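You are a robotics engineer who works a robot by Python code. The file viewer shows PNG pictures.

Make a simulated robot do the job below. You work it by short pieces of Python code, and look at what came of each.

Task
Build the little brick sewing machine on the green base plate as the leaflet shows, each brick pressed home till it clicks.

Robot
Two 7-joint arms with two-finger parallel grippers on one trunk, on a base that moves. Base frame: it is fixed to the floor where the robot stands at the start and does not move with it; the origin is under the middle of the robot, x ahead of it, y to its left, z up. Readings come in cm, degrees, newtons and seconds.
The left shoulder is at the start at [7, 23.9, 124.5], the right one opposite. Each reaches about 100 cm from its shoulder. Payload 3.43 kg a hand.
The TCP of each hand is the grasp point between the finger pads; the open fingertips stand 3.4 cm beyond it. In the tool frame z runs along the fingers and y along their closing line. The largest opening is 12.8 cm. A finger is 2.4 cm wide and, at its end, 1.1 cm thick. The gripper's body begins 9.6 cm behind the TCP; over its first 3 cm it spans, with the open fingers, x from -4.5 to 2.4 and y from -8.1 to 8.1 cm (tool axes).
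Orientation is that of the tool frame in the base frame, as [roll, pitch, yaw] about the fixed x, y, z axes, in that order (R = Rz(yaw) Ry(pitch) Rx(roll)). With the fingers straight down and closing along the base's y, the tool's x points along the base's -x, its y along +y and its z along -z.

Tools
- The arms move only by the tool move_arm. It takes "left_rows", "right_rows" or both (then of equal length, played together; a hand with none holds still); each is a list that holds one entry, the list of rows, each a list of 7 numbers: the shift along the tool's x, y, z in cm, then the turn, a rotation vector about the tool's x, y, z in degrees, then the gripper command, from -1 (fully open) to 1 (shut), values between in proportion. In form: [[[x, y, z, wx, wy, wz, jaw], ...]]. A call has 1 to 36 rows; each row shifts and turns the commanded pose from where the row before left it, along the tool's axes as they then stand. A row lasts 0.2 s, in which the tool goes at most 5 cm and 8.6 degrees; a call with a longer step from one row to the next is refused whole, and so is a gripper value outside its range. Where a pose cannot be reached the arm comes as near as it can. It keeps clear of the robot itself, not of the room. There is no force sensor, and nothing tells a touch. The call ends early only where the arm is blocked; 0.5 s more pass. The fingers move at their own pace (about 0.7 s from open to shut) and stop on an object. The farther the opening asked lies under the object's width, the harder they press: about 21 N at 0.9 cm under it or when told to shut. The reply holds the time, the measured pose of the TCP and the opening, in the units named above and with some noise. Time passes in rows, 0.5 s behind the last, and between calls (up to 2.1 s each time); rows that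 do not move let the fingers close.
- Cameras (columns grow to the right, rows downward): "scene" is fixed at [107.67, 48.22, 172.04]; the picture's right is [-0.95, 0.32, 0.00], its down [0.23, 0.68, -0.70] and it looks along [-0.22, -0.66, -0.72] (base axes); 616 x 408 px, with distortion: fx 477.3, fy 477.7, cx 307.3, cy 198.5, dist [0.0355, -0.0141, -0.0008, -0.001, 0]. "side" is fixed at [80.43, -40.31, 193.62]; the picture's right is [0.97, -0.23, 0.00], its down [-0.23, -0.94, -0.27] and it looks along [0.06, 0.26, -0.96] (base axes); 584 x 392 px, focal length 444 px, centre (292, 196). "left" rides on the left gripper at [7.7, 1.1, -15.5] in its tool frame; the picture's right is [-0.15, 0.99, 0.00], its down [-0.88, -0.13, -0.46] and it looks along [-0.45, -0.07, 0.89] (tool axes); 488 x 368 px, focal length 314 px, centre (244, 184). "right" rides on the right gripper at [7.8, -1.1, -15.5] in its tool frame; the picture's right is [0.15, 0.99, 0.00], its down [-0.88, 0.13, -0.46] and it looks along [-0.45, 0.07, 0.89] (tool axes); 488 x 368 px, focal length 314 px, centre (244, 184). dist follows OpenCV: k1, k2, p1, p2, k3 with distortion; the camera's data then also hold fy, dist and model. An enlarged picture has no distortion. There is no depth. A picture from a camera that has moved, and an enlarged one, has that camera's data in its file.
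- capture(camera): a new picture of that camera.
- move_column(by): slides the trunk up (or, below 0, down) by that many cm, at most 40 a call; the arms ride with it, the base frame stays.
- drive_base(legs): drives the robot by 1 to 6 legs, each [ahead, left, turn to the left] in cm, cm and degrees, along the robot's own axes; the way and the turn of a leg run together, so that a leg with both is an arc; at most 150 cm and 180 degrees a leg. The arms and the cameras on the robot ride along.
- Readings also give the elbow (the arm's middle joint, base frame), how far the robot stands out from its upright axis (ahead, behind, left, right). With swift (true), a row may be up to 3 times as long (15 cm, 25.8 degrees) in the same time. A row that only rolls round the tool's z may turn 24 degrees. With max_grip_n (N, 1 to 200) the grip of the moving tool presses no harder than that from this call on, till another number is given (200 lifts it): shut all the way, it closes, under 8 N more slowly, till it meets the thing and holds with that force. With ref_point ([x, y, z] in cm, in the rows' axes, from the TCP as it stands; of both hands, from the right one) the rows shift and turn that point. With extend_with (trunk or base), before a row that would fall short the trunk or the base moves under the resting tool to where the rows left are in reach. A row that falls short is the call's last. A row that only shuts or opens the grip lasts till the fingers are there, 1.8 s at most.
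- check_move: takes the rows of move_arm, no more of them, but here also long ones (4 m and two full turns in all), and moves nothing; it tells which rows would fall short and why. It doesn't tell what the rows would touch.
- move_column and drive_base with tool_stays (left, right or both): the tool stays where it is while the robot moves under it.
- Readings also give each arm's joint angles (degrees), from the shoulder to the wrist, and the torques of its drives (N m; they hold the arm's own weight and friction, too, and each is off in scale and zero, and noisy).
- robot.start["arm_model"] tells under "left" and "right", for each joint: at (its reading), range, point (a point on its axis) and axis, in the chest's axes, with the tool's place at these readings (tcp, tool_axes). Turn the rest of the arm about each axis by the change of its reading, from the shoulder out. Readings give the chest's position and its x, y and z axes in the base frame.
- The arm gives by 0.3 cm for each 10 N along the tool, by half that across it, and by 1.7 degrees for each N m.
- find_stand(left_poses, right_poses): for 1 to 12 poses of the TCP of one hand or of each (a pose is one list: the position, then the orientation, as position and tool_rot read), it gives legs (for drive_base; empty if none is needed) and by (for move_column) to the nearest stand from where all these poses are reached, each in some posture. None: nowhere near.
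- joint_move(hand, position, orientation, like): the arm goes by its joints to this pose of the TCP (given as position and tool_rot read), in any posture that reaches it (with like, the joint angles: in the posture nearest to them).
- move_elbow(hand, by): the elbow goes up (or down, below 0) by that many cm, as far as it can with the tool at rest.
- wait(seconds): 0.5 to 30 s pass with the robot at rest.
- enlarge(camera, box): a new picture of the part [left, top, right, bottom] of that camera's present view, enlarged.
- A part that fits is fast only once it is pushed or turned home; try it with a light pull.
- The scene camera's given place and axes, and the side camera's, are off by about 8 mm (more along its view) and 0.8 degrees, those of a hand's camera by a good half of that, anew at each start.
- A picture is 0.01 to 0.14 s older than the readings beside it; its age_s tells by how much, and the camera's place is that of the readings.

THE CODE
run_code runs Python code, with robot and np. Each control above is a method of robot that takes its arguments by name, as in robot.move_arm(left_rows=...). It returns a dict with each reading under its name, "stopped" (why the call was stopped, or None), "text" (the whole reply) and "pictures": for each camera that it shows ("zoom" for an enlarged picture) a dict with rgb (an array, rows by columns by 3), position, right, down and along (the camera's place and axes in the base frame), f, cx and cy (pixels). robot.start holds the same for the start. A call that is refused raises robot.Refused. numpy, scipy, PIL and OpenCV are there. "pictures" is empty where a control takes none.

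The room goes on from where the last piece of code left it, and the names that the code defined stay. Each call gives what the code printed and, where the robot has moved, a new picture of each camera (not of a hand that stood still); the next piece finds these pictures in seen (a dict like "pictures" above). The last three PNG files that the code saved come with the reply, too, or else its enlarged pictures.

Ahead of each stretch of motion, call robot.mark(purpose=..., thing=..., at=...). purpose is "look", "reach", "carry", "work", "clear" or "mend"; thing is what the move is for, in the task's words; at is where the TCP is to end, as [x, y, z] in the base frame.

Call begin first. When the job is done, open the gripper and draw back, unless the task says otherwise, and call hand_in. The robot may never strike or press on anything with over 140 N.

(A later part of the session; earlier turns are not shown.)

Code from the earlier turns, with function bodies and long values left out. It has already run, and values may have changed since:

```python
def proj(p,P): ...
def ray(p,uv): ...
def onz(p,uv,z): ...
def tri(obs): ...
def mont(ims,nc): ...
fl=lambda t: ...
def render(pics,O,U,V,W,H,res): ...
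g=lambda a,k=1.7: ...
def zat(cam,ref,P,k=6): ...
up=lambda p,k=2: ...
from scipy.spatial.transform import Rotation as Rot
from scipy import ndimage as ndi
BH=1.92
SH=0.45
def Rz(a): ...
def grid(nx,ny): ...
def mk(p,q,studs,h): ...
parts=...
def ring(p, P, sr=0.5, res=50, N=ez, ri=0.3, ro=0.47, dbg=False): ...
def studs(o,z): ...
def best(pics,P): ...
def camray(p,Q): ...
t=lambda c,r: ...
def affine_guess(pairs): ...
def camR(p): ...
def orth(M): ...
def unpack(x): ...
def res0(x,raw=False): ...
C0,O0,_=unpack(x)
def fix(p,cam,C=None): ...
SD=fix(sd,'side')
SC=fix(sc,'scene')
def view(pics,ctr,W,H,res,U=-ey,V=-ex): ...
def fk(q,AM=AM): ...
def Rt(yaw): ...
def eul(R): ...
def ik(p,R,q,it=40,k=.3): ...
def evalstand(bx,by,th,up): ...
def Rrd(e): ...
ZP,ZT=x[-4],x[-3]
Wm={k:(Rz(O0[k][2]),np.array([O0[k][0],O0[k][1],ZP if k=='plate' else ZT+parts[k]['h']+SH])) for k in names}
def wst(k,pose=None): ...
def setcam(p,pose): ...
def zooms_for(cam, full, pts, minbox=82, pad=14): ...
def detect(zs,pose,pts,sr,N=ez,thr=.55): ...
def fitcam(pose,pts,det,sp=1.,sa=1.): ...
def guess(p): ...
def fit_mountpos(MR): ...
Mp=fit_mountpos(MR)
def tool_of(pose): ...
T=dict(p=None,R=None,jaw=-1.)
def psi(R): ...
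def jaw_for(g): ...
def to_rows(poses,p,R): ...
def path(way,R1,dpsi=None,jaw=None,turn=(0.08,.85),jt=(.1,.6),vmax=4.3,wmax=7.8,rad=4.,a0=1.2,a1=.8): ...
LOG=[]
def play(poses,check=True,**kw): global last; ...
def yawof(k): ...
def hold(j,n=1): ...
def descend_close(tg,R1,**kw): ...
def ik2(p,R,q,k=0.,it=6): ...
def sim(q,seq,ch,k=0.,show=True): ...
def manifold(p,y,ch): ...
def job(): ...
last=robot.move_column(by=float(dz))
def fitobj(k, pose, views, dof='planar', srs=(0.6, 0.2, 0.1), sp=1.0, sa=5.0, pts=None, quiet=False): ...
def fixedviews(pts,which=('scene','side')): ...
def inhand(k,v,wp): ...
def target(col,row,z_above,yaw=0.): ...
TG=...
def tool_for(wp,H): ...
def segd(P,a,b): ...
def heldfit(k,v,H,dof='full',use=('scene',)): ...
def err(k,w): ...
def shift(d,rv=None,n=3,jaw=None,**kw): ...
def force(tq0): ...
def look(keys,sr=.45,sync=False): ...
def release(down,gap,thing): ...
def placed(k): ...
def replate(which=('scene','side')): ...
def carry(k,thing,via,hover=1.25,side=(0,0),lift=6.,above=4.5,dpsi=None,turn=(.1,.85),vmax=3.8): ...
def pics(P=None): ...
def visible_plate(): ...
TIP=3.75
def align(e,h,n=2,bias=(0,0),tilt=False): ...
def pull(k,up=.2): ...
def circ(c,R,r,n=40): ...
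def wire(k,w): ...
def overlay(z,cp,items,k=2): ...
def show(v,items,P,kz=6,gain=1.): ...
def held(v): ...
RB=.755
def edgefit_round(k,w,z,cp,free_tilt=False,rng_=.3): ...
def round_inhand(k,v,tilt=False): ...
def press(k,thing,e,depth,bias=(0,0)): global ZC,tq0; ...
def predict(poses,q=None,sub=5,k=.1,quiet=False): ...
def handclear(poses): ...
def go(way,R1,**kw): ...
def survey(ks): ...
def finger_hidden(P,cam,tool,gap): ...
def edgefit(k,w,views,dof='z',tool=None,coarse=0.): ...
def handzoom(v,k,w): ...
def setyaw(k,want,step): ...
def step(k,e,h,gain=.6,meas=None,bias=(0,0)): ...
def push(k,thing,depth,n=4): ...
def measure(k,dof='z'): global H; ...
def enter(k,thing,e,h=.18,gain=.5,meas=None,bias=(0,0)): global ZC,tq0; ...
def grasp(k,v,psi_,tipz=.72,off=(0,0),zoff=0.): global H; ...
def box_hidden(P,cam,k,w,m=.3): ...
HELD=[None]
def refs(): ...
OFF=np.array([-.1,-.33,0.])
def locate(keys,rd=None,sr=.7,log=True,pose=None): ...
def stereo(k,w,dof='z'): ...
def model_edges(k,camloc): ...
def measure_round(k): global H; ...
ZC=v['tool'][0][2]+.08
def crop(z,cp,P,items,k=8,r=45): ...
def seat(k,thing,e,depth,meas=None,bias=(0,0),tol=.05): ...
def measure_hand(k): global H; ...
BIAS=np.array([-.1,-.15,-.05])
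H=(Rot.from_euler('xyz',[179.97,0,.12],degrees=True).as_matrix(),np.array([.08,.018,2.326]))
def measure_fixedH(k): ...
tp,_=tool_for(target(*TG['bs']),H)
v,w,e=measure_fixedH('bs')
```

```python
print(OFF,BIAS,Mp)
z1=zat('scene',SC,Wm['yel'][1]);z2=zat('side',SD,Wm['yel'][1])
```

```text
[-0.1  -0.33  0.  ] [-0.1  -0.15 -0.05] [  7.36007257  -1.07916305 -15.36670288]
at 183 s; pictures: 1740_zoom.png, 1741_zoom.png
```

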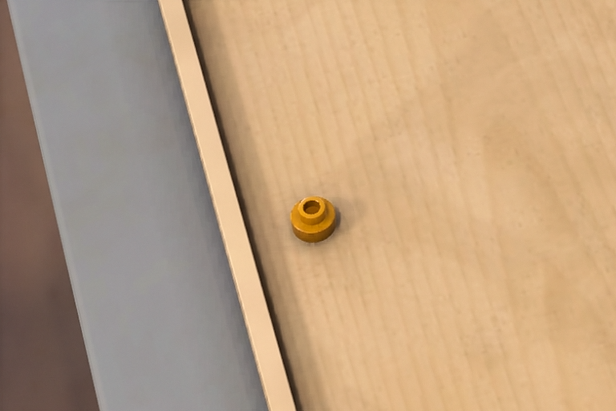

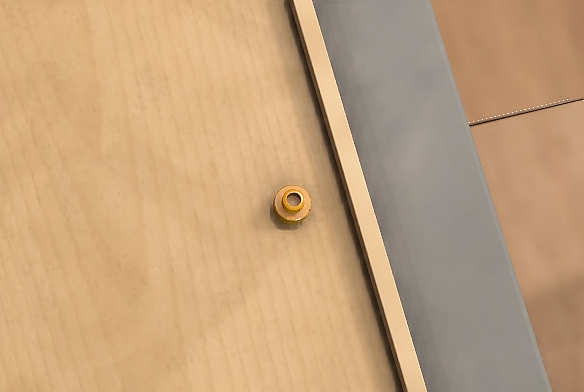

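```python
w=fitobj('yel',Wm['yel'],fixedviews(wst('yel')),'z',srs=(.3,.1),sp=.3,sa=1);print(w[1],Wm['yel'][1],ZT+1.09,SH,RB,parts['yel'])
def onplane(z,cp,uv,zz):
    r=cp[1]@np.r_[(uv[0]-z['cx'])/z['f'],(uv[1]-z['cy'])/z['f'],1];return cp[0]+r*(zz-cp[0][2])/r[2]
for uv in [(291,0),(346,200),(399,390)]: print(onplane(z2,C0['side'],uv,ZT+.8))
for uv in [(184,0),(240,205),(296,408)]: print(onplane(z1,C0['scene'],uv,ZT+.8))
T0=dict(T);T['p']=T['p']+[0,0,-.28];T['jaw']=jaw_for(4.6)
c=Wm['yel'][1];hv=np.array([c[0],c[1],ZT+.17+TIP+2.2])-BIAS
way=[T['p']+[0,0,15.5],np.array([78,-33,108]),hv+[0,0,6],hv]
ps=path(way,Rt(4.5),rad=[2.5,12,3.5],jaw=jaw_for(3.2),jt=(.3,.7),a1=.6);predict(ps);print(handclear(ps))
for p,R,j in ps: print(p.round(1),round(j,2))
T.update(T0)
print(wst('blue'),wst('r8').round(1))
```

```text
fit yel [1, 0] res [0.] change [ 0.001  0.003 -0.003  0.   ] sd [0.023 0.175 0.243 1.   ]
[ 99.59877114 -11.42696802  89.52053087] [ 99.59750851 -11.43035828  89.52309083] 89.52309082571414 0.45 0.755 {'xy': array([ 99.72727273, -11.04545455]), 'yaw': np.float64(0.0), 'studs': array([[0., 0., 0.]]), 'h': 0.64}
[101.92293793  -2.72728345  89.23309083]
[101.75611624 -11.87087275  89.23309083]
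[101.63393045 -20.20232564  89.23309083]
[101.85519419 -22.28422722  89.23309083]
[101.92366868 -12.53088211  89.23309083]
[101.96651981  -3.98377413  89.23309083]
predict: rows 23 err 0.0 max step 15 clear arm/hand [12.7  7.1] q end [-66. 129.  25.  66. 128. -58.  23.] elbow [ 72. -23. 134.] margin [  0.   0.  54.   9.  36.  46. 136.]
10.9
[ 54.3 -38.8  93.9] 0.28
[ 54.3 -38.8  95.9] 0.28
[ 54.3 -38.8  99.1] 0.28
[ 54.3 -38.8 103.2] 0.28
[ 54.5 -38.7 107.3] 0.28
[ 58.2 -37.8 108.3] 0.28
[ 62.2 -36.9 108.3] 0.28
[ 66.3 -35.9 108.2] 0.31
[ 70.2 -34.7 108. ] 0.34
[ 74.1 -33.2 107.7] 0.37
[ 77.7 -31.3 107.3] 0.4
[ 81.2 -29.1 106.6] 0.43
[ 84.3 -26.5 105.8] 0.46
[ 87.2 -23.7 104.8] 0.5
[ 90.1 -20.9 103.9] 0.5
[ 92.9 -18.  102.9] 0.5
[ 95.5 -15.4 102. ] 0.5
[ 97.8 -13.2 101.2] 0.5
[ 99.2 -11.7  99.6] 0.5
[ 99.7 -11.3  97.6] 0.5
[ 99.7 -11.3  96.1] 0.5
[ 99.7 -11.3  95.1] 0.5
[ 99.7 -11.3  94.6] 0.5
[[ 57.98617797 -39.4289386   98.32793302]] [[ 59.7 -40.9  96.4]
 [ 58.1 -41.   96.4]
 [ 59.6 -39.3  96.4]
 [ 58.  -39.4  96.4]
 [ 59.5 -37.7  96.4]
 [ 57.9 -37.8  96.4]
 [ 59.3 -36.1  96.4]
 [ 57.8 -36.2  96.4]
 [ 59.2 -34.5  96.4]
 [ 57.6 -34.6  96.4]
 [ 59.1 -32.9  96.4]
 [ 57.5 -33.   96.4]
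 [ 59.  -31.3  96.4]
 [ 57.4 -31.5  96.4]
 [ 58.9 -29.7  96.4]
 [ 57.3 -29.9  96.4]]
at 183 s; pictures: 1742_zoom.png, 1743_zoom.png
```

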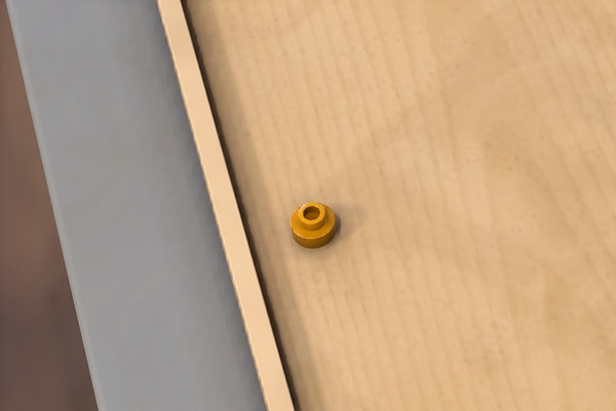

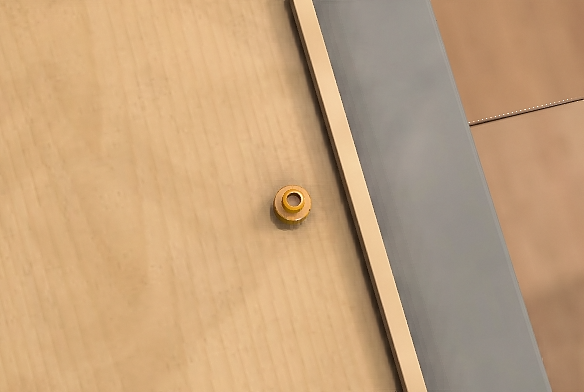

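```python
release(.28,4.6,'black slope brick');placed('bs');HELD[0]=None
c=Wm['yel'][1];hv=np.array([c[0],c[1],ZT+.17+TIP+1.8])-BIAS
robot.mark(purpose='reach',thing='yellow round plate',at=[float(c[0]),float(c[1]),float(ZT+.17+TIP)])
go([T['p']+[0,0,15.5],np.array([78,-33,108]),hv+[0,0,6],hv],Rt(4.5),rad=[2.5,12,3.5],jaw=jaw_for(3.2),jt=(.3,.7),a1=.6)
replate();survey(['r8','blue','rs','bs'])
v=look(['yel']);show(v,[('yel',Wm['yel'])],Wm['yel'][1])
```

```text
t 183.4 rows 2 cmd [ 54.25 -38.8   92.89] 4.5 read [54.31, -38.57, 92.74] [179.9, -0.2, -175.4] gap 4.6 elbow [40.87, -46.23, 146.61] q [30.5, 129.3, -95.0, 133.4, 78.9, -27.1, 37.7] chest 125.77
predict: rows 23 err 0.0 max step 15 clear arm/hand [12.7  7.1] q end [-66. 129.  23.  66. 129. -57.  22.] elbow [ 72. -22. 135.] margin [  0.   0.  54.   9.  35.  46. 136.]
  hand clearance 10.9
t 188.9 rows 23 cmd [ 99.7  -11.28  94.2 ] 4.5 read [99.83, -11.28, 94.31] [179.9, 0.1, -175.5] gap 3.28 elbow [72.15, -23.13, 134.61] q [-65.3, 127.7, 24.8, 67.6, 126.1, -57.2, 24.3] chest 125.96
  fit plate [21, 30] res [0.009 0.016 0.023] change [0.052 0.034 0.245] sd [0.001 0.001 0.008]
  survey r8 [8, 11] [-0.008  0.022  0.018] [ 0.    0.   -0.02]
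  survey blue [1, 1] [0.035 0.021 0.05 ] [0. 0. 0.]
  survey rs [2, 2] [0.001 0.033 0.03 ] [0.   0.   0.15]
  survey bs [0, 2] [0.003 0.012 0.056] [0.   0.   0.17]
locate: 1 studs, 1 good, median 0.0000, sd [0.175 0.045 0.474 0.06  0.06  0.06 ] moved [-0.22  0.22 -0.06]
  seen tool [ 99.507 -11.389  94.249] psi 4.5 minus cmd [-0.19  -0.108  0.046] [ 0.11 -0.09  0.  ] minus read [-0.32 -0.11 -0.06] [0. 0. 0.]
at 189 s; pictures: scene, right, side, a.png
```

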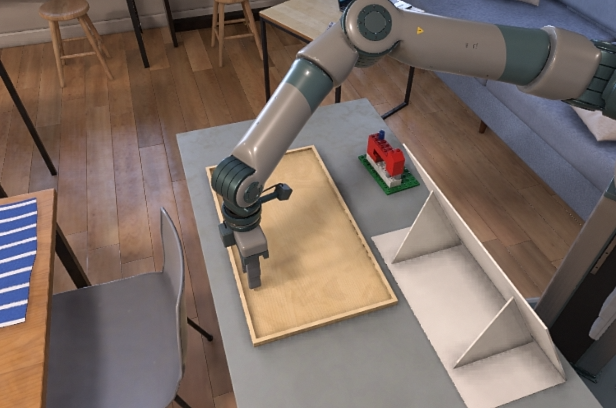

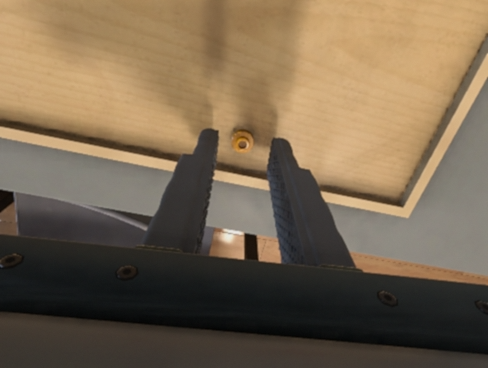

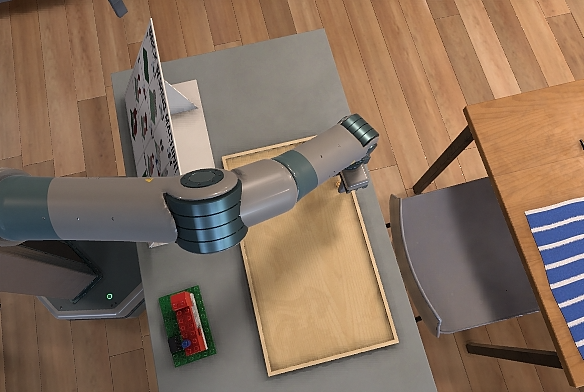

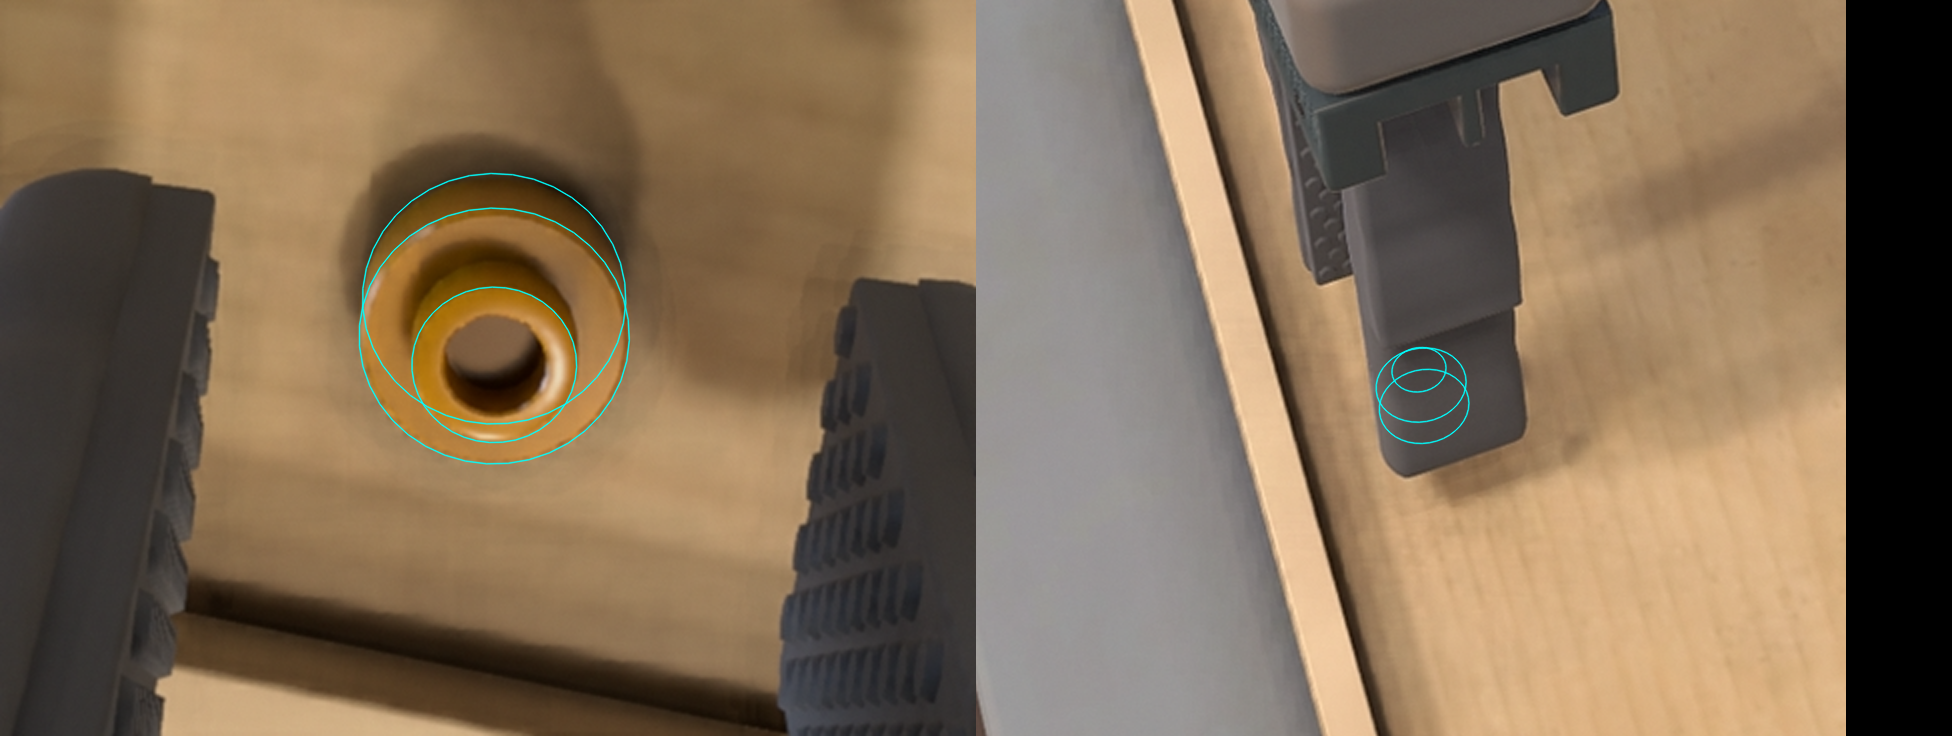

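```python
def radfit(z,cp,w,d,r0,angs,span=.07):
    q=setcam(z,cp);im=np.log(z['rgb'].astype(np.float32)+15);im=np.dstack([ndi.gaussian_filter(im[...,c],.8) for c in range(3)])
    R,o=w;f_=cp[0]-o;f_[2]=0;f_/=np.linalg.norm(f_);s_=np.cross([0,0,1],f_);rs_=np.arange(r0-span,r0+span,.002);out=[]
    for a in angs:
        dv=np.cos(np.radians(a))*f_+np.sin(np.radians(a))*s_;u=proj(q,o-[0,0,d]+rs_[:,None]*dv)
        pr=np.array([ndi.map_coordinates(im[...,c],[u[:,1]-.5,u[:,0]-.5],order=1) for c in range(3)]);gr=ndi.gaussian_filter1d(np.linalg.norm(np.gradient(pr,axis=1),axis=0),3)
        out.append(rs_[gr.argmax()])
    return np.array(out)
z=zat('right',setcam(v['full'],v['pose']),Wm['yel'][1]-[0,0,.5])
A=np.arange(0,360,15)
np.set_printoptions(linewidth=200)
print('hole',radfit(z,v['pose'],Wm['yel'],0,.3,A).round(3))
print('stud',radfit(z,v['pose'],Wm['yel'],0,.47,A).round(3))
print('top ',radfit(z,v['pose'],Wm['yel'],SH,RB,A).round(3))
print('bot ',radfit(z,v['pose'],Wm['yel'],SH+.64,RB,A).round(3))
from PIL import Image
Image.fromarray(z['rgb']).resize((488*3,368*3),Image.LANCZOS).save('a.png')
print(LOG[-1][1]['right_position'],[ (l[0]['p'].round(1).tolist(),np.round(np.array(l[1]['right_position'])-l[0]['p'],2).tolist()) for l in LOG if l[0]['p'][0]>72][-14:])
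```

```text
hole [0.368 0.348 0.354 0.342 0.344 0.3   0.29  0.286 0.29  0.288 0.292 0.296 0.294 0.302 0.286 0.29  0.288 0.286 0.288 0.296 0.306 0.316 0.316 0.306]
stud [0.464 0.464 0.46  0.464 0.524 0.522 0.458 0.442 0.442 0.446 0.408 0.412 0.41  0.424 0.456 0.414 0.416 0.422 0.42  0.49  0.52  0.468 0.47  0.47 ]
top  [0.739 0.737 0.783 0.735 0.785 0.787 0.745 0.773 0.773 0.775 0.781 0.779 0.783 0.781 0.785 0.783 0.787 0.753 0.751 0.749 0.747 0.745 0.745 0.741]
bot  [0.755 0.753 0.755 0.761 0.769 0.715 0.777 0.791 0.761 0.685 0.773 0.685 0.721 0.685 0.743 0.697 0.761 0.799 0.735 0.685 0.775 0.823 0.761 0.799]
[99.83, -11.28, 94.31] [([80.9, -7.3, 92.9], [0.27, 0.18, -0.09]), ([79.9, -20.2, 96.0], [0.36, 0.24, 0.18]), ([79.9, -20.2, 92.9], [-0.08, 0.05, 0.07]), ([80.7, -42.4, 96.0], [-0.1, 0.33, -0.24]), ([80.7, -42.5, 93.0], [-0.03, 0.22, -0.08]), ([93.9, -40.1, 96.1], [-0.18, 0.09, -0.15]), ([94.2, -40.1, 93.0], [0.14, 0.06, 0.07]), ([86.1, -31.1, 96.1], [0.08, 0.1, -0.07]), ([86.1, -30.9, 93.0], [-0.05, 0.12, -0.16]), ([99.1, -18.3, 96.2], [0.17, 0.1, -0.06]), ([99.1, -18.3, 93.3], [0.11, 0.13, -0.2]), ([93.5, -17.8, 96.2], [0.23, 0.05, 0.01]), ([93.4, -17.7, 93.1], [-0.03, 0.23, 0.01]), ([99.7, -11.3, 94.2], [0.13, 0.0, 0.11])]
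at 189 s; pictures: a.png
```

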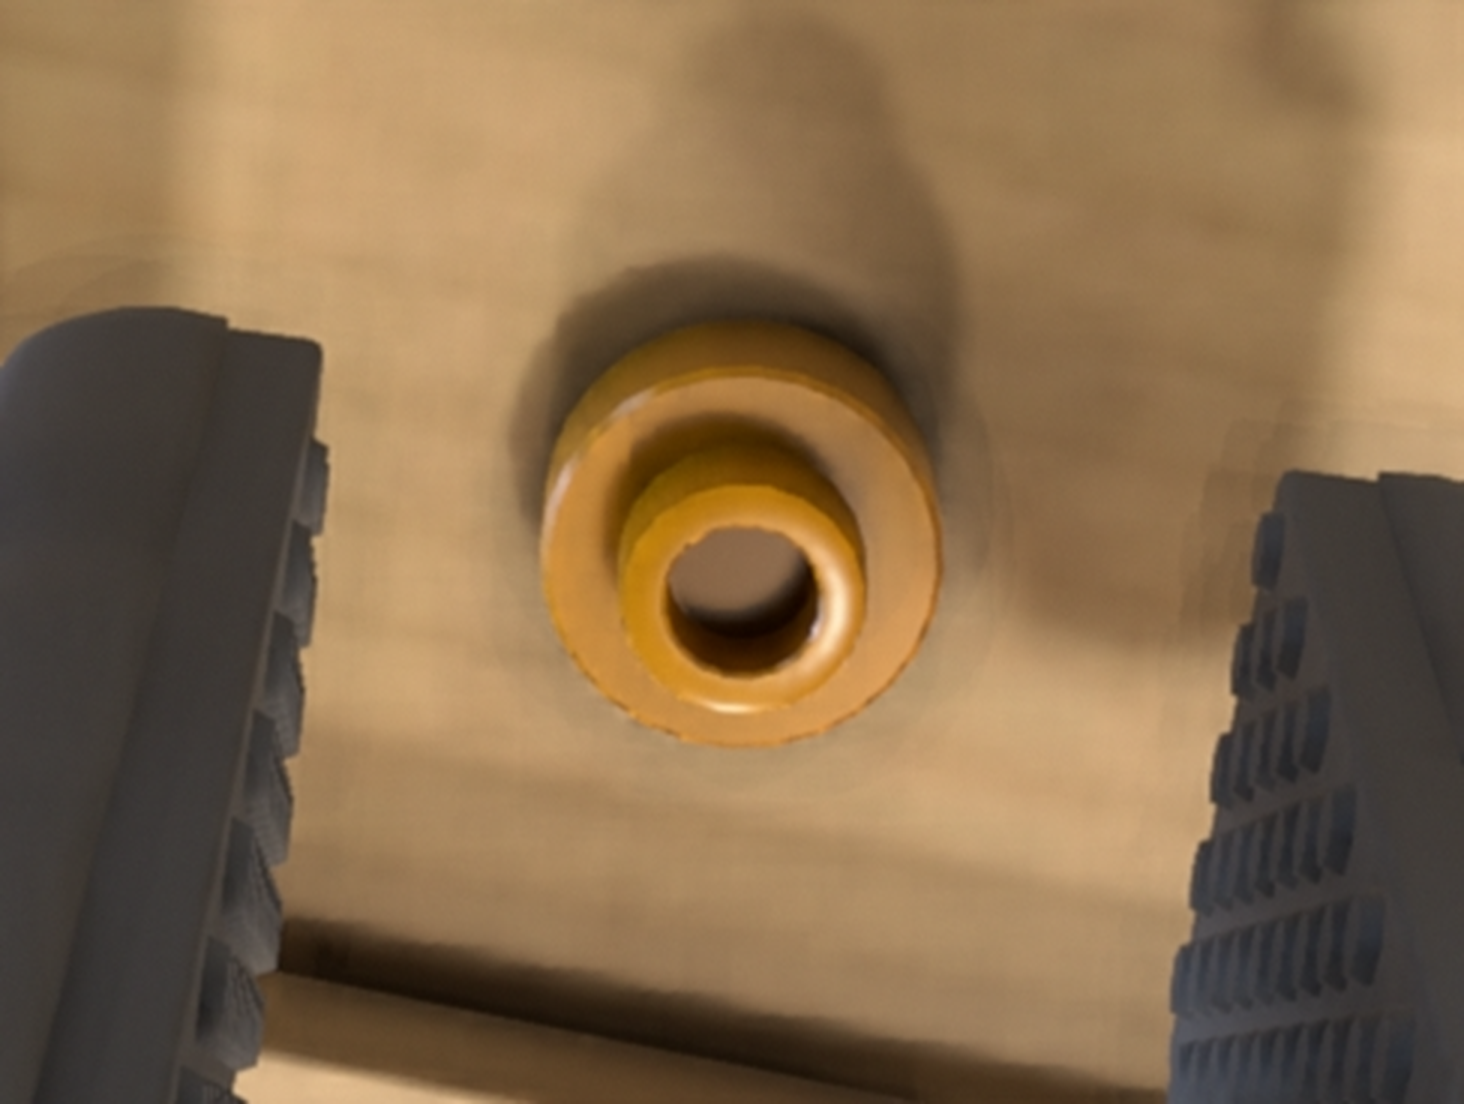

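```python
p_,R_=v['tool'];cam=v['pose'][0];d=Wm['yel'][1]-cam;d/=-d[2]
v['tool']=(p_+d*(p_[2]-94.17),R_);print(v['tool'][0])
c=Wm['yel'][1];robot.mark(purpose='reach',thing='yellow round plate',at=[float(c[0]),float(c[1]),float(ZT+.17+TIP)])
tqa=np.array(last['right_joint torques'])
v2=grasp('yel',v,4.5,tipz=.16);HELD[0]='yel'
print(force(tqa))
show(v2,[('yel',held(v2))],held(v2)[1])
```

```text
[ 99.53633276 -11.38210023  94.17      ]
t 190.4 rows 4 cmd [ 99.76 -11.33  92.38] 4.5 read [99.87, -11.29, 92.53] [179.9, 0.0, -175.6] gap 1.52 elbow [72.72, -20.99, 135.2] q [-65.7, 131.4, 17.3, 66.5, 134.9, -52.5, 20.0] chest 125.95
  no other parts in view
  edgefit yel [-0.034  0.007] score 0.624
  edgefit yel [ 0.001 -0.     0.184] score 0.624
  in hand [-0.034  0.013  2.82 ] [-179.9    0.     0. ]
[ 0.7 -0.4  1.7]
at 190 s; pictures: scene, right, side, a.png
```

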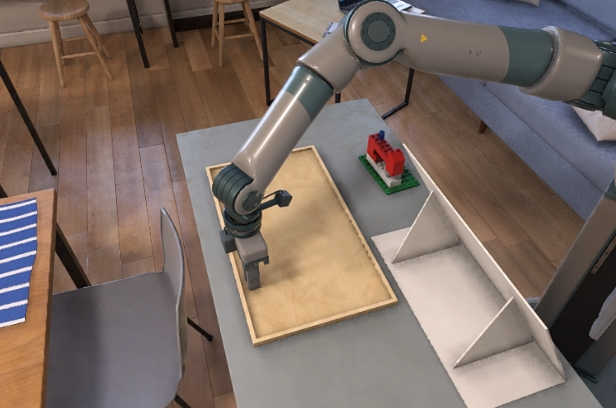

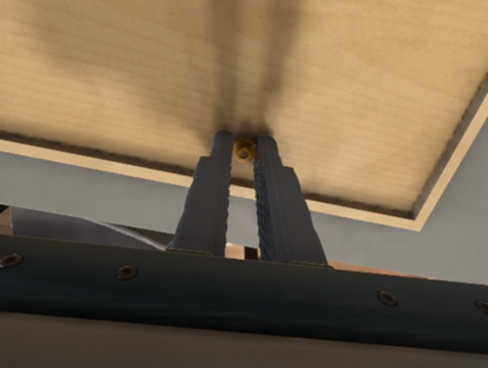

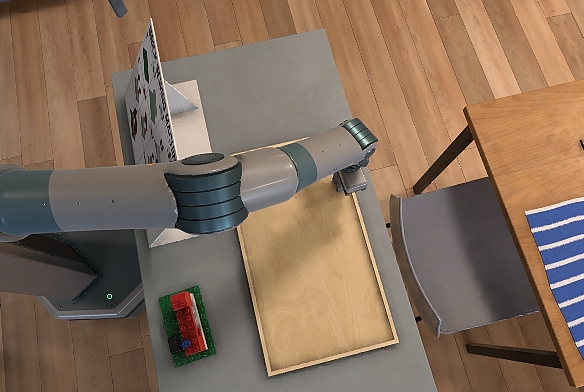

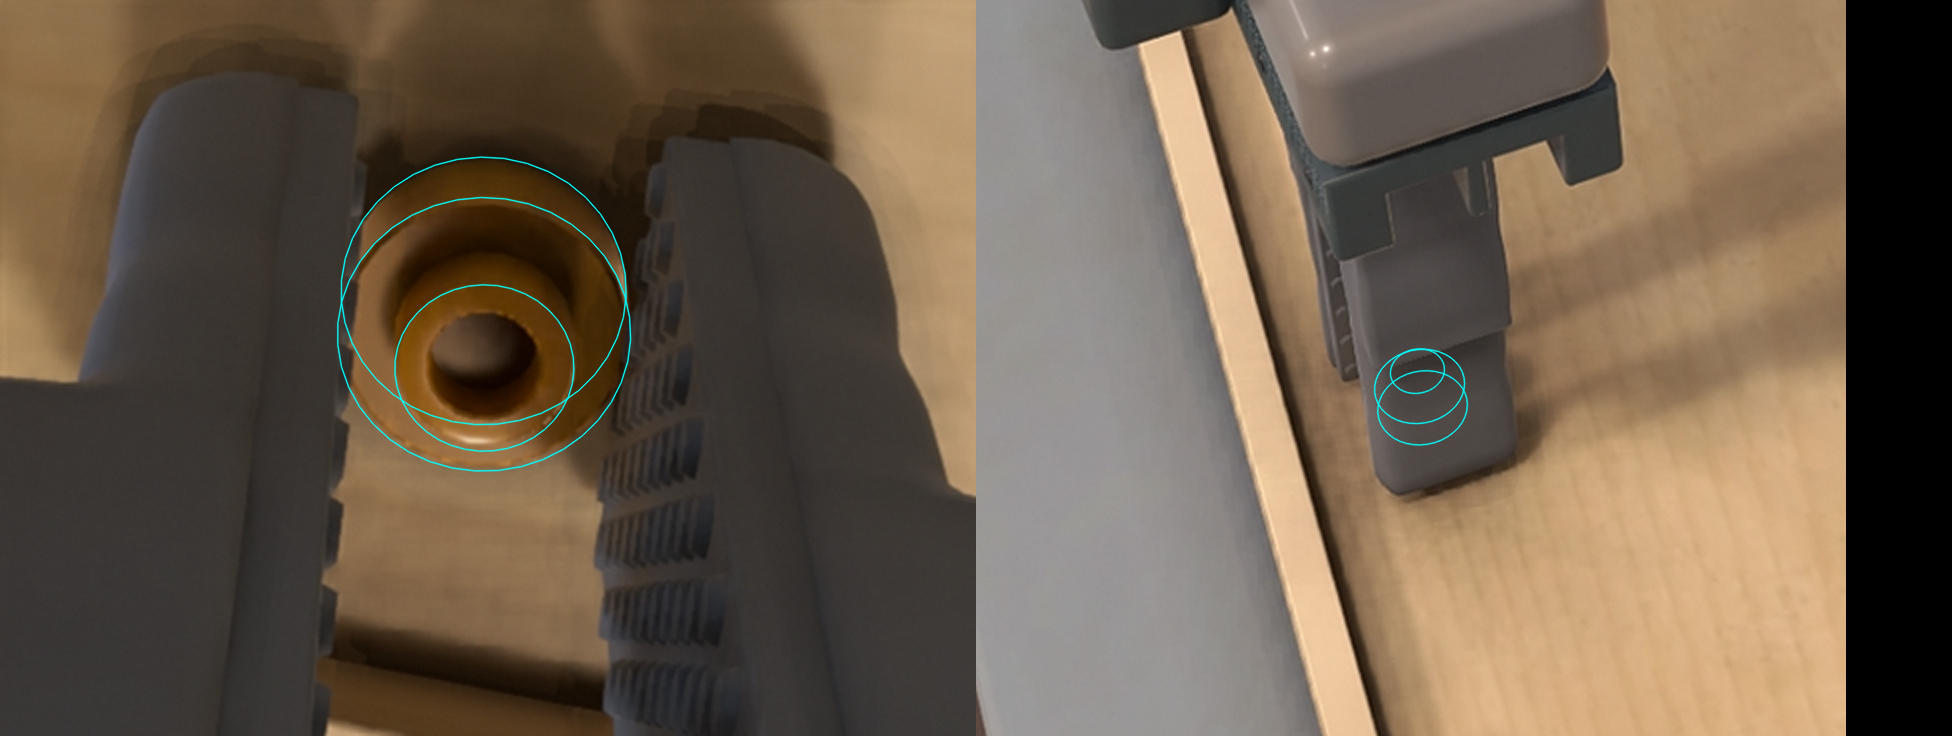

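```python
TG['yel']=(7,2,5*BH+.64,-30)
tp,tR=tool_for(target(*TG['yel']),H);print(tp,psi(tR));assert 55<psi(tR)<75
carry('yel','yellow round plate',[np.array([79,-32,107])],hover=1.0,lift=8,above=4.5,side=(.04,0))
v,w,e=measure_round('yel')
show(v,[('yel',w),('blue',Wm['blue'])],w[1]-[0,0,1])
```

```text
[ 58.05665996 -39.42901751 101.78789825] 64.45288019365445
predict: rows 21 err 0.0 max step 12 clear arm/hand [12.9  8.5] q end [ 40. 138. -82. 130. 103. -47. -42.] elbow [ 34. -46. 149.] margin [  0.   6.  65.  14.  29.  50. 127.]
  hand clearance 10.2
t 195.2 rows 21 cmd [ 58.16 -39.32 102.84] 64.5 read [58.19, -39.07, 102.71] [179.7, 0.1, -115.8] gap 1.52 elbow [34.07, -45.59, 149.49] q [38.6, 138.3, -81.6, 130.4, 104.0, -45.4, -41.8] chest 125.81
locate: 26 studs, 25 good, median 0.0070, sd [0.012 0.012 0.008 0.026 0.024 0.017] moved [-0.08 -0.05  0.02]
  seen tool [ 58.015 -39.441 102.741] psi 64.24 minus cmd [-0.144 -0.122 -0.097] [ 0.26  0.18 -0.22] minus read [-0.17 -0.37  0.03] [ 0.04 -0.05  0.03]
  edgefit yel [ 0.042 -0.003] score 0.643
  edgefit yel [ 0.003 -0.001  0.446] score 0.644
  height by scene ring 0.025
  ERR hand only [ 0.035 -0.064  0.953] | both [ 0.026 -0.06   0.928] [-0.07  0.22 -0.  ] in hand [-0.003  0.011  2.845]
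at 195 s; pictures: scene, right, side, a.png
```

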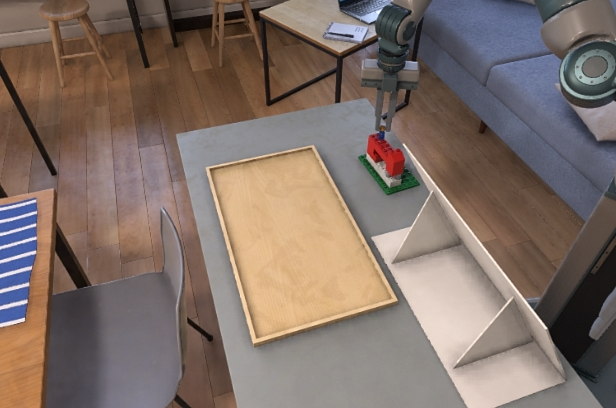

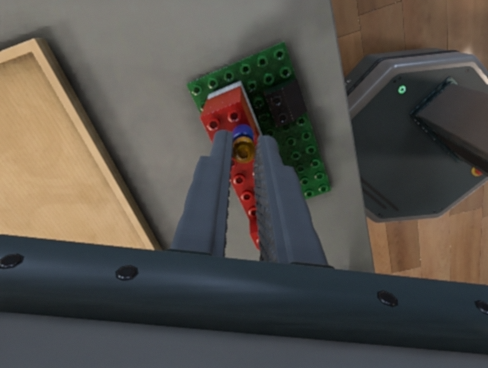

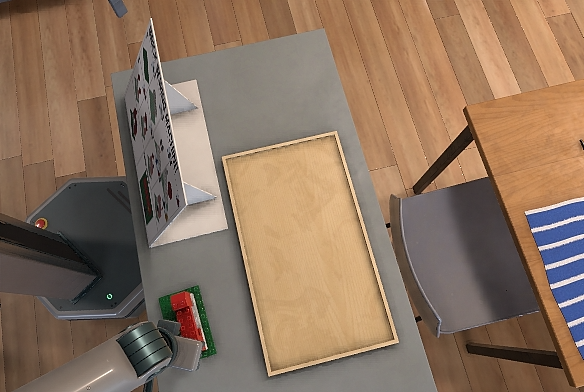

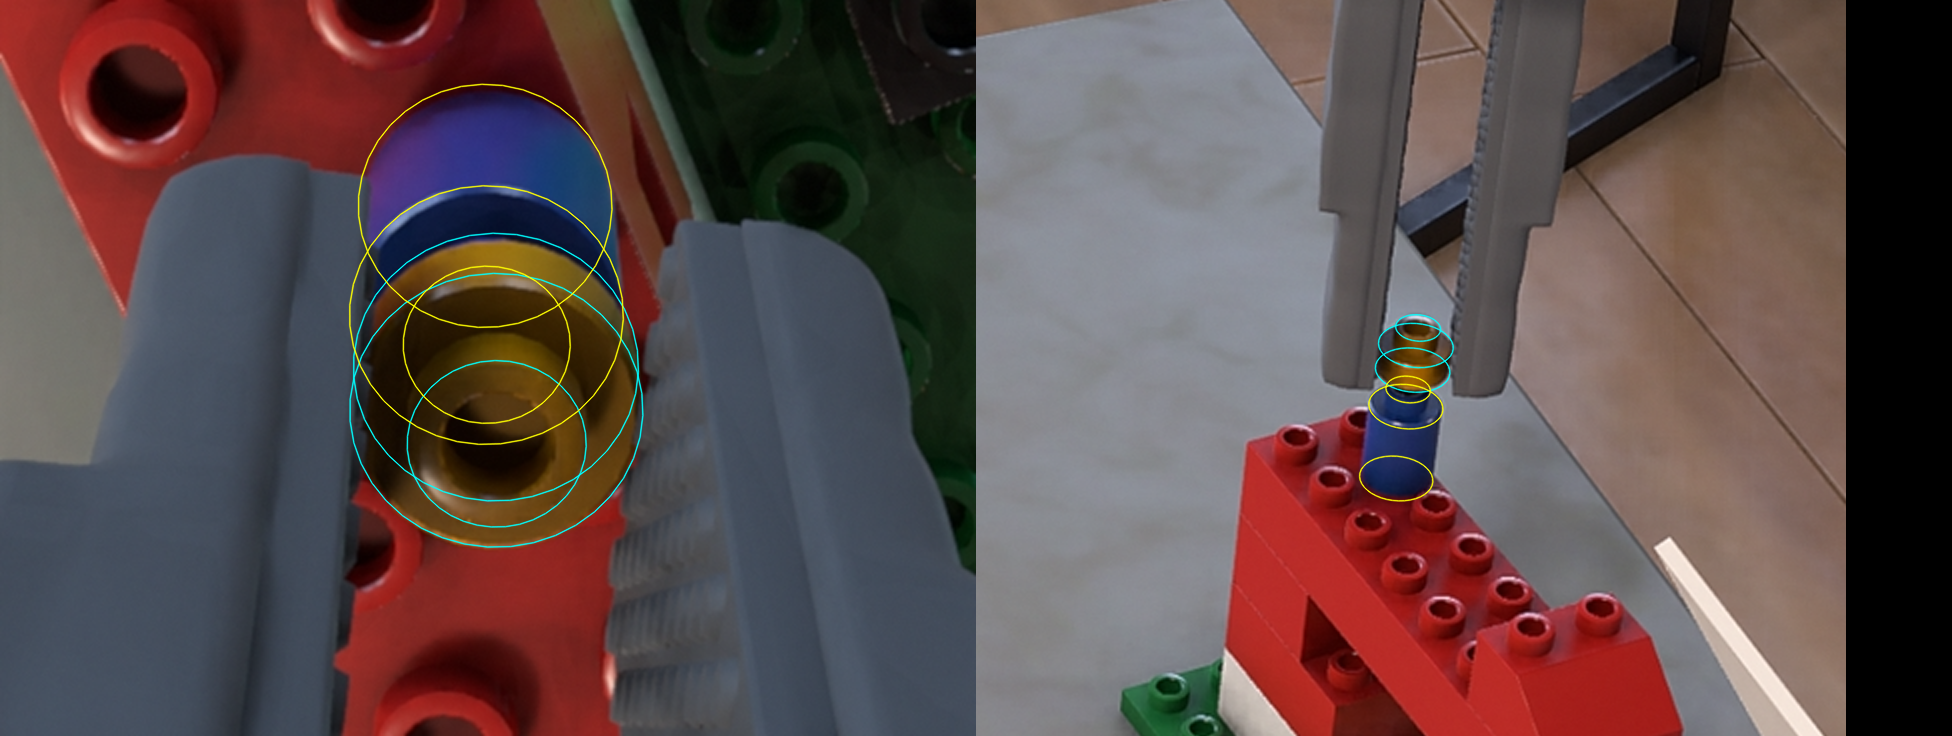

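```python
v,w,e=seat('yel','yellow round plate',e,.7,meas=measure_round,bias=np.array([.04,-.015]))
show(v,[('yel',w),('blue',Wm['blue'])],w[1]-[0,0,1])
```

```text
step [ 0.039 -0.009 -0.368]
t 196.1 rows 2 cmd [ 58.2  -39.33 102.47] 64.5 read [58.21, -39.18, 102.54] [180.0, 0.3, -115.8] gap 1.52 elbow [34.21, -45.88, 149.23] q [38.6, 138.0, -82.0, 130.4, 103.5, -44.9, -41.5] chest 125.81
locate: 25 studs, 24 good, median 0.0071, sd [0.015 0.013 0.009 0.027 0.029 0.019] moved [-0.03  0.03 -0.1 ]
  seen tool [ 58.047 -39.488 102.437] psi 64.19 minus cmd [-0.152 -0.16  -0.033] [ 0.26  0.   -0.26] minus read [-0.16 -0.31 -0.1 ] [-0.01  0.13 -0.01]
  edgefit yel [0.003 0.008] score 0.636
  edgefit yel [ 0.001 -0.     0.332] score 0.637
  height by scene ring -0.024
  ERR hand only [ 0.081 -0.017  0.624] | both [ 0.09  -0.021  0.649] [ 0.1   0.21 -0.  ] in hand [0.009 0.002 2.821]
  step [ 0.002  0.038 -0.129]
t 196.7 rows 2 cmd [ 58.2  -39.29 102.34] 64.5 read [58.14, -39.01, 102.25] [180.0, 0.3, -115.8] gap 1.52 elbow [34.21, -45.88, 149.23] q [38.5, 138.0, -82.1, 130.5, 103.2, -44.7, -41.2] chest 125.81
locate: 26 studs, 25 good, median 0.0069, sd [0.013 0.012 0.008 0.026 0.025 0.016] moved [-0.01 -0.1   0.09]
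  seen tool [ 57.997 -39.445 102.334] psi 64.22 minus cmd [-0.203 -0.155 -0.007] [ 0.25 -0.03 -0.24] minus read [-0.14 -0.44  0.08] [-0.02  0.1   0.02]
  edgefit yel [-0.002 -0.006] score 0.637
  edgefit yel [ 0.006 -0.002  0.534] score 0.638
  height by scene ring 0.013
  ERR hand only [ 0.041 -0.071  0.545] | both [ 0.036 -0.069  0.532] [ 0.13  0.19 -0.  ] in hand [0.003 0.009 2.834]
  step [ 0.041  0.    -0.012]
t 197.1 rows 2 cmd [ 58.24 -39.29 102.33] 64.5 read [58.19, -39.0, 102.23] [180.0, 0.3, -115.8] gap 1.52 elbow [34.21, -45.69, 149.25] q [38.5, 137.9, -82.1, 130.4, 103.2, -44.8, -41.2] chest 125.81
locate: 27 studs, 26 good, median 0.0061, sd [0.014 0.012 0.008 0.026 0.027 0.017] moved [-0.01 -0.09  0.08]
  seen tool [ 58.042 -39.43  102.3  ] psi 64.21 minus cmd [-0.199 -0.141 -0.029] [ 0.23 -0.   -0.24] minus read [-0.15 -0.43  0.07] [-0.04  0.13  0.01]
  edgefit yel [0.002 0.006] score 0.639
  edgefit yel [0.001 0.    0.326] score 0.64
  height by scene ring 0.016
  ERR hand only [ 0.03  -0.019  0.498] | both [ 0.023 -0.017  0.483] [ 0.11  0.18 -0.  ] in hand [-0.003  0.003  2.85 ]
t 197.8 rows 2 cmd [ 58.24 -39.3  102.03] 64.5 read [58.23, -39.07, 102.21] [180.0, 0.3, -115.8] gap 1.52 elbow [34.68, -45.65, 149.16] q [38.5, 137.7, -82.4, 130.3, 103.0, -44.5, -41.2] chest 125.89
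  force [-1.   0.5 -0.5]
locate: 26 studs, 24 good, median 0.0064, sd [0.013 0.012 0.008 0.025 0.024 0.017] moved [-0.08 -0.04 -0.06]
  seen tool [ 58.039 -39.45  102.141] psi 64.21 minus cmd [-0.204 -0.152  0.115] [ 0.24 -0.07 -0.24] minus read [-0.19 -0.38 -0.07] [-0.03  0.06  0.01]
  edgefit yel [-0.002 -0.005] score 0.637
  edgefit yel [ 0.006 -0.003  0.567] score 0.638
  height by scene ring 0.011
  ERR hand only [ 0.039 -0.022  0.323] | both [ 0.035 -0.02   0.312] [ 0.18  0.18 -0.  ] in hand [-0.008  0.01   2.86 ]
  fit plate [21, 19] res [0.008 0.016 0.02 ] change [0.007 0.    0.05 ] sd [0.001 0.001 0.01 ]
locate: 25 studs, 25 good, median 0.0064, sd [0.013 0.012 0.008 0.026 0.026 0.017] moved [-0.06 -0.04 -0.06]
  seen tool [ 58.05  -39.449 102.142] psi 64.26 minus cmd [-0.193 -0.151  0.116] [ 0.24 -0.07 -0.19] minus read [-0.18 -0.38 -0.07] [-0.03  0.06  0.06]
  edgefit yel [-0.027 -0.   ] score 0.644
  edgefit yel [ 0.001 -0.     0.249] score 0.644
  height by scene ring -0.017
  ERR hand only [ 0.01  -0.011  0.314] | both [ 0.017 -0.013  0.331] [ 0.17  0.18 -0.  ] in hand [-0.028  0.013  2.843]
t 198.9 rows 4 cmd [ 58.24 -39.3  101.15] 64.5 read [58.21, -39.06, 101.84] [-179.9, 0.2, -115.8] gap 1.52 elbow [34.55, -46.03, 149.21] q [38.3, 137.1, -82.7, 130.2, 102.2, -44.1, -40.5] chest 125.97
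  force [  1.2  -0.2 -18.2]
  fit plate [21, 19] res [0.008 0.014 0.023] change [ 0.004 -0.004  0.004] sd [0.001 0.001 0.01 ]
locate: 24 studs, 23 good, median 0.0068, sd [0.014 0.015 0.009 0.033 0.027 0.017] moved [-0.03 -0.01  0.  ]
  seen tool [ 58.061 -39.419 101.83 ] psi 64.22 minus cmd [-0.182 -0.12   0.684] [ 0.07 -0.1  -0.23] minus read [-0.15 -0.36 -0.01] [-0.07  0.07  0.02]
  edgefit yel [-0.003 -0.   ] score 0.65
  edgefit yel [ 0.005 -0.001  0.951] score 0.655
  height by scene ring -0.008
  ERR hand only [-0.012 -0.002  0.019] | both [-0.009 -0.003  0.027] [ 0.19  0.01 -0.  ] in hand [-0.028  0.013  2.835]
at 199 s; pictures: scene, right, side, a.png
```

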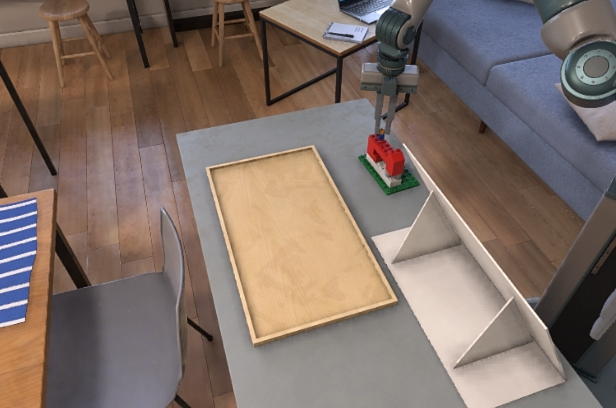

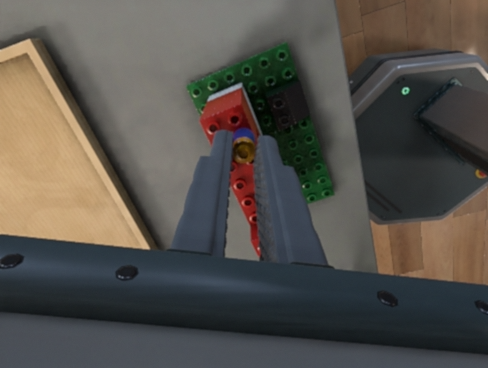

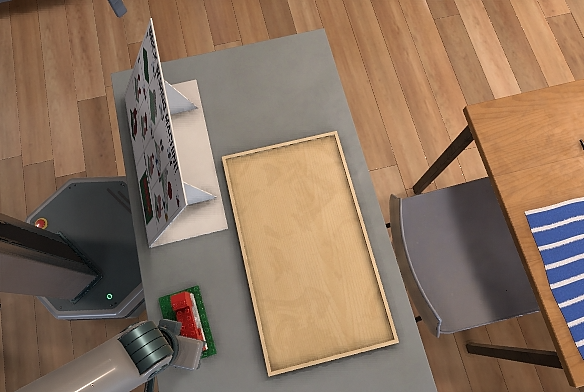

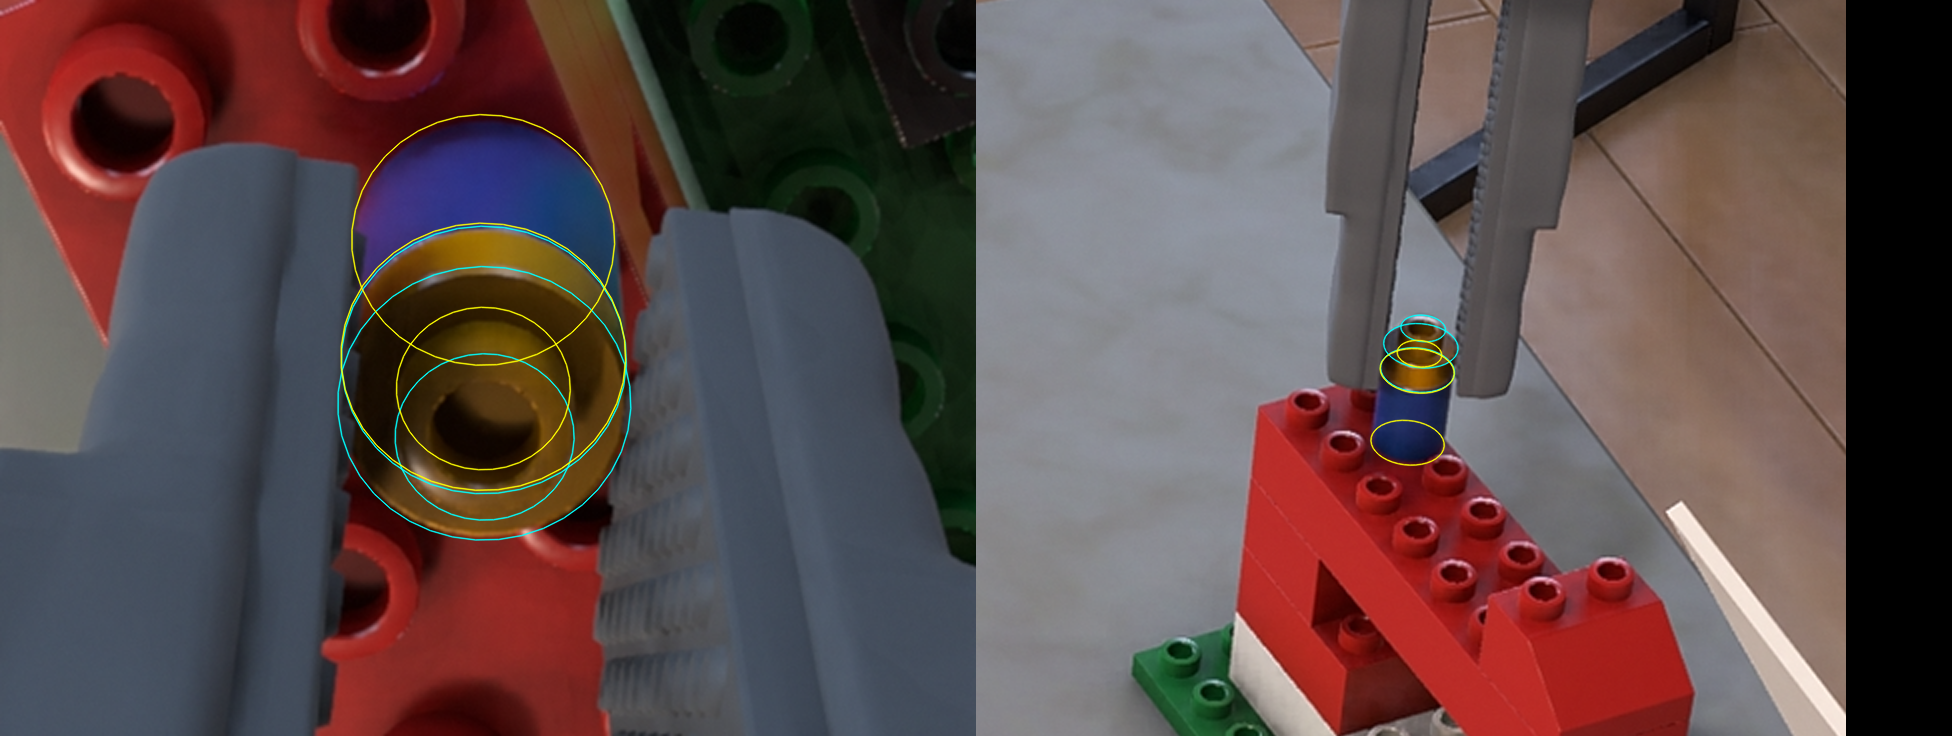

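```python
za=zat('scene',SC,w[1]-[0,0,1])
tp,_=tool_for(target(*TG['yel']),H);robot.mark(purpose='work',thing='yellow round plate',at=[*map(float,tp)])
print(ZC);l=pull('yel',.09)
v,w,e=measure_round('yel');zb=zat('scene',SC,w[1]-[0,0,1])
def cr(z,P,r=50,k=8):
    u=proj(setcam(z,C0['scene']),P);x0,y0=int(u[0]-r),int(u[1]-r);return np.array(Image.fromarray(g(z['rgb'][y0:y0+2*r,x0:x0+2*r],1.4)).resize((2*r*k,2*r*k),Image.LANCZOS))
Image.fromarray(np.hstack([cr(za,w[1]-[0,0,1.5]),cr(zb,w[1]-[0,0,1.5])])).save('a.png')
```

```text
101.84589825303237
t 199.8 rows 3 cmd [ 58.24 -39.3  101.94] 64.5 read [58.28, -39.23, 101.82] [180.0, 0.2, -115.8] gap 1.52 elbow [34.38, -45.62, 149.08] q [38.4, 137.4, -82.6, 130.2, 102.5, -44.2, -40.9] chest 125.82
  fit plate [21, 19] res [0.007 0.013 0.018] change [ 0.088 -0.129  0.031 -0.069  0.147 -0.   ] sd [0.001 0.001 0.003 0.028 0.031 0.011]
  PULL: plate under the part rose by 0.033 force [-1.5  1.4  5. ]
locate: 25 studs, 25 good, median 0.0064, sd [0.014 0.013 0.009 0.028 0.027 0.017] moved [-0.08  0.13 -0.03]
  seen tool [ 58.071 -39.42  101.794] psi 64.25 minus cmd [-0.171 -0.122 -0.142] [ 0.2  -0.02 -0.2 ] minus read [-0.21 -0.19 -0.03] [0.02 0.07 0.05]
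  edgefit yel [-0.02  -0.004] score 0.65
  edgefit yel [ 0.004 -0.     0.636] score 0.653
  height by scene ring -0.115
  ERR hand only [-0.033  0.007 -0.009] | both [ 0.011 -0.011  0.106] [ 0.12  0.14 -0.  ] in hand [0.    0.013 2.72 ]
at 200 s; pictures: scene, side, a.png
```

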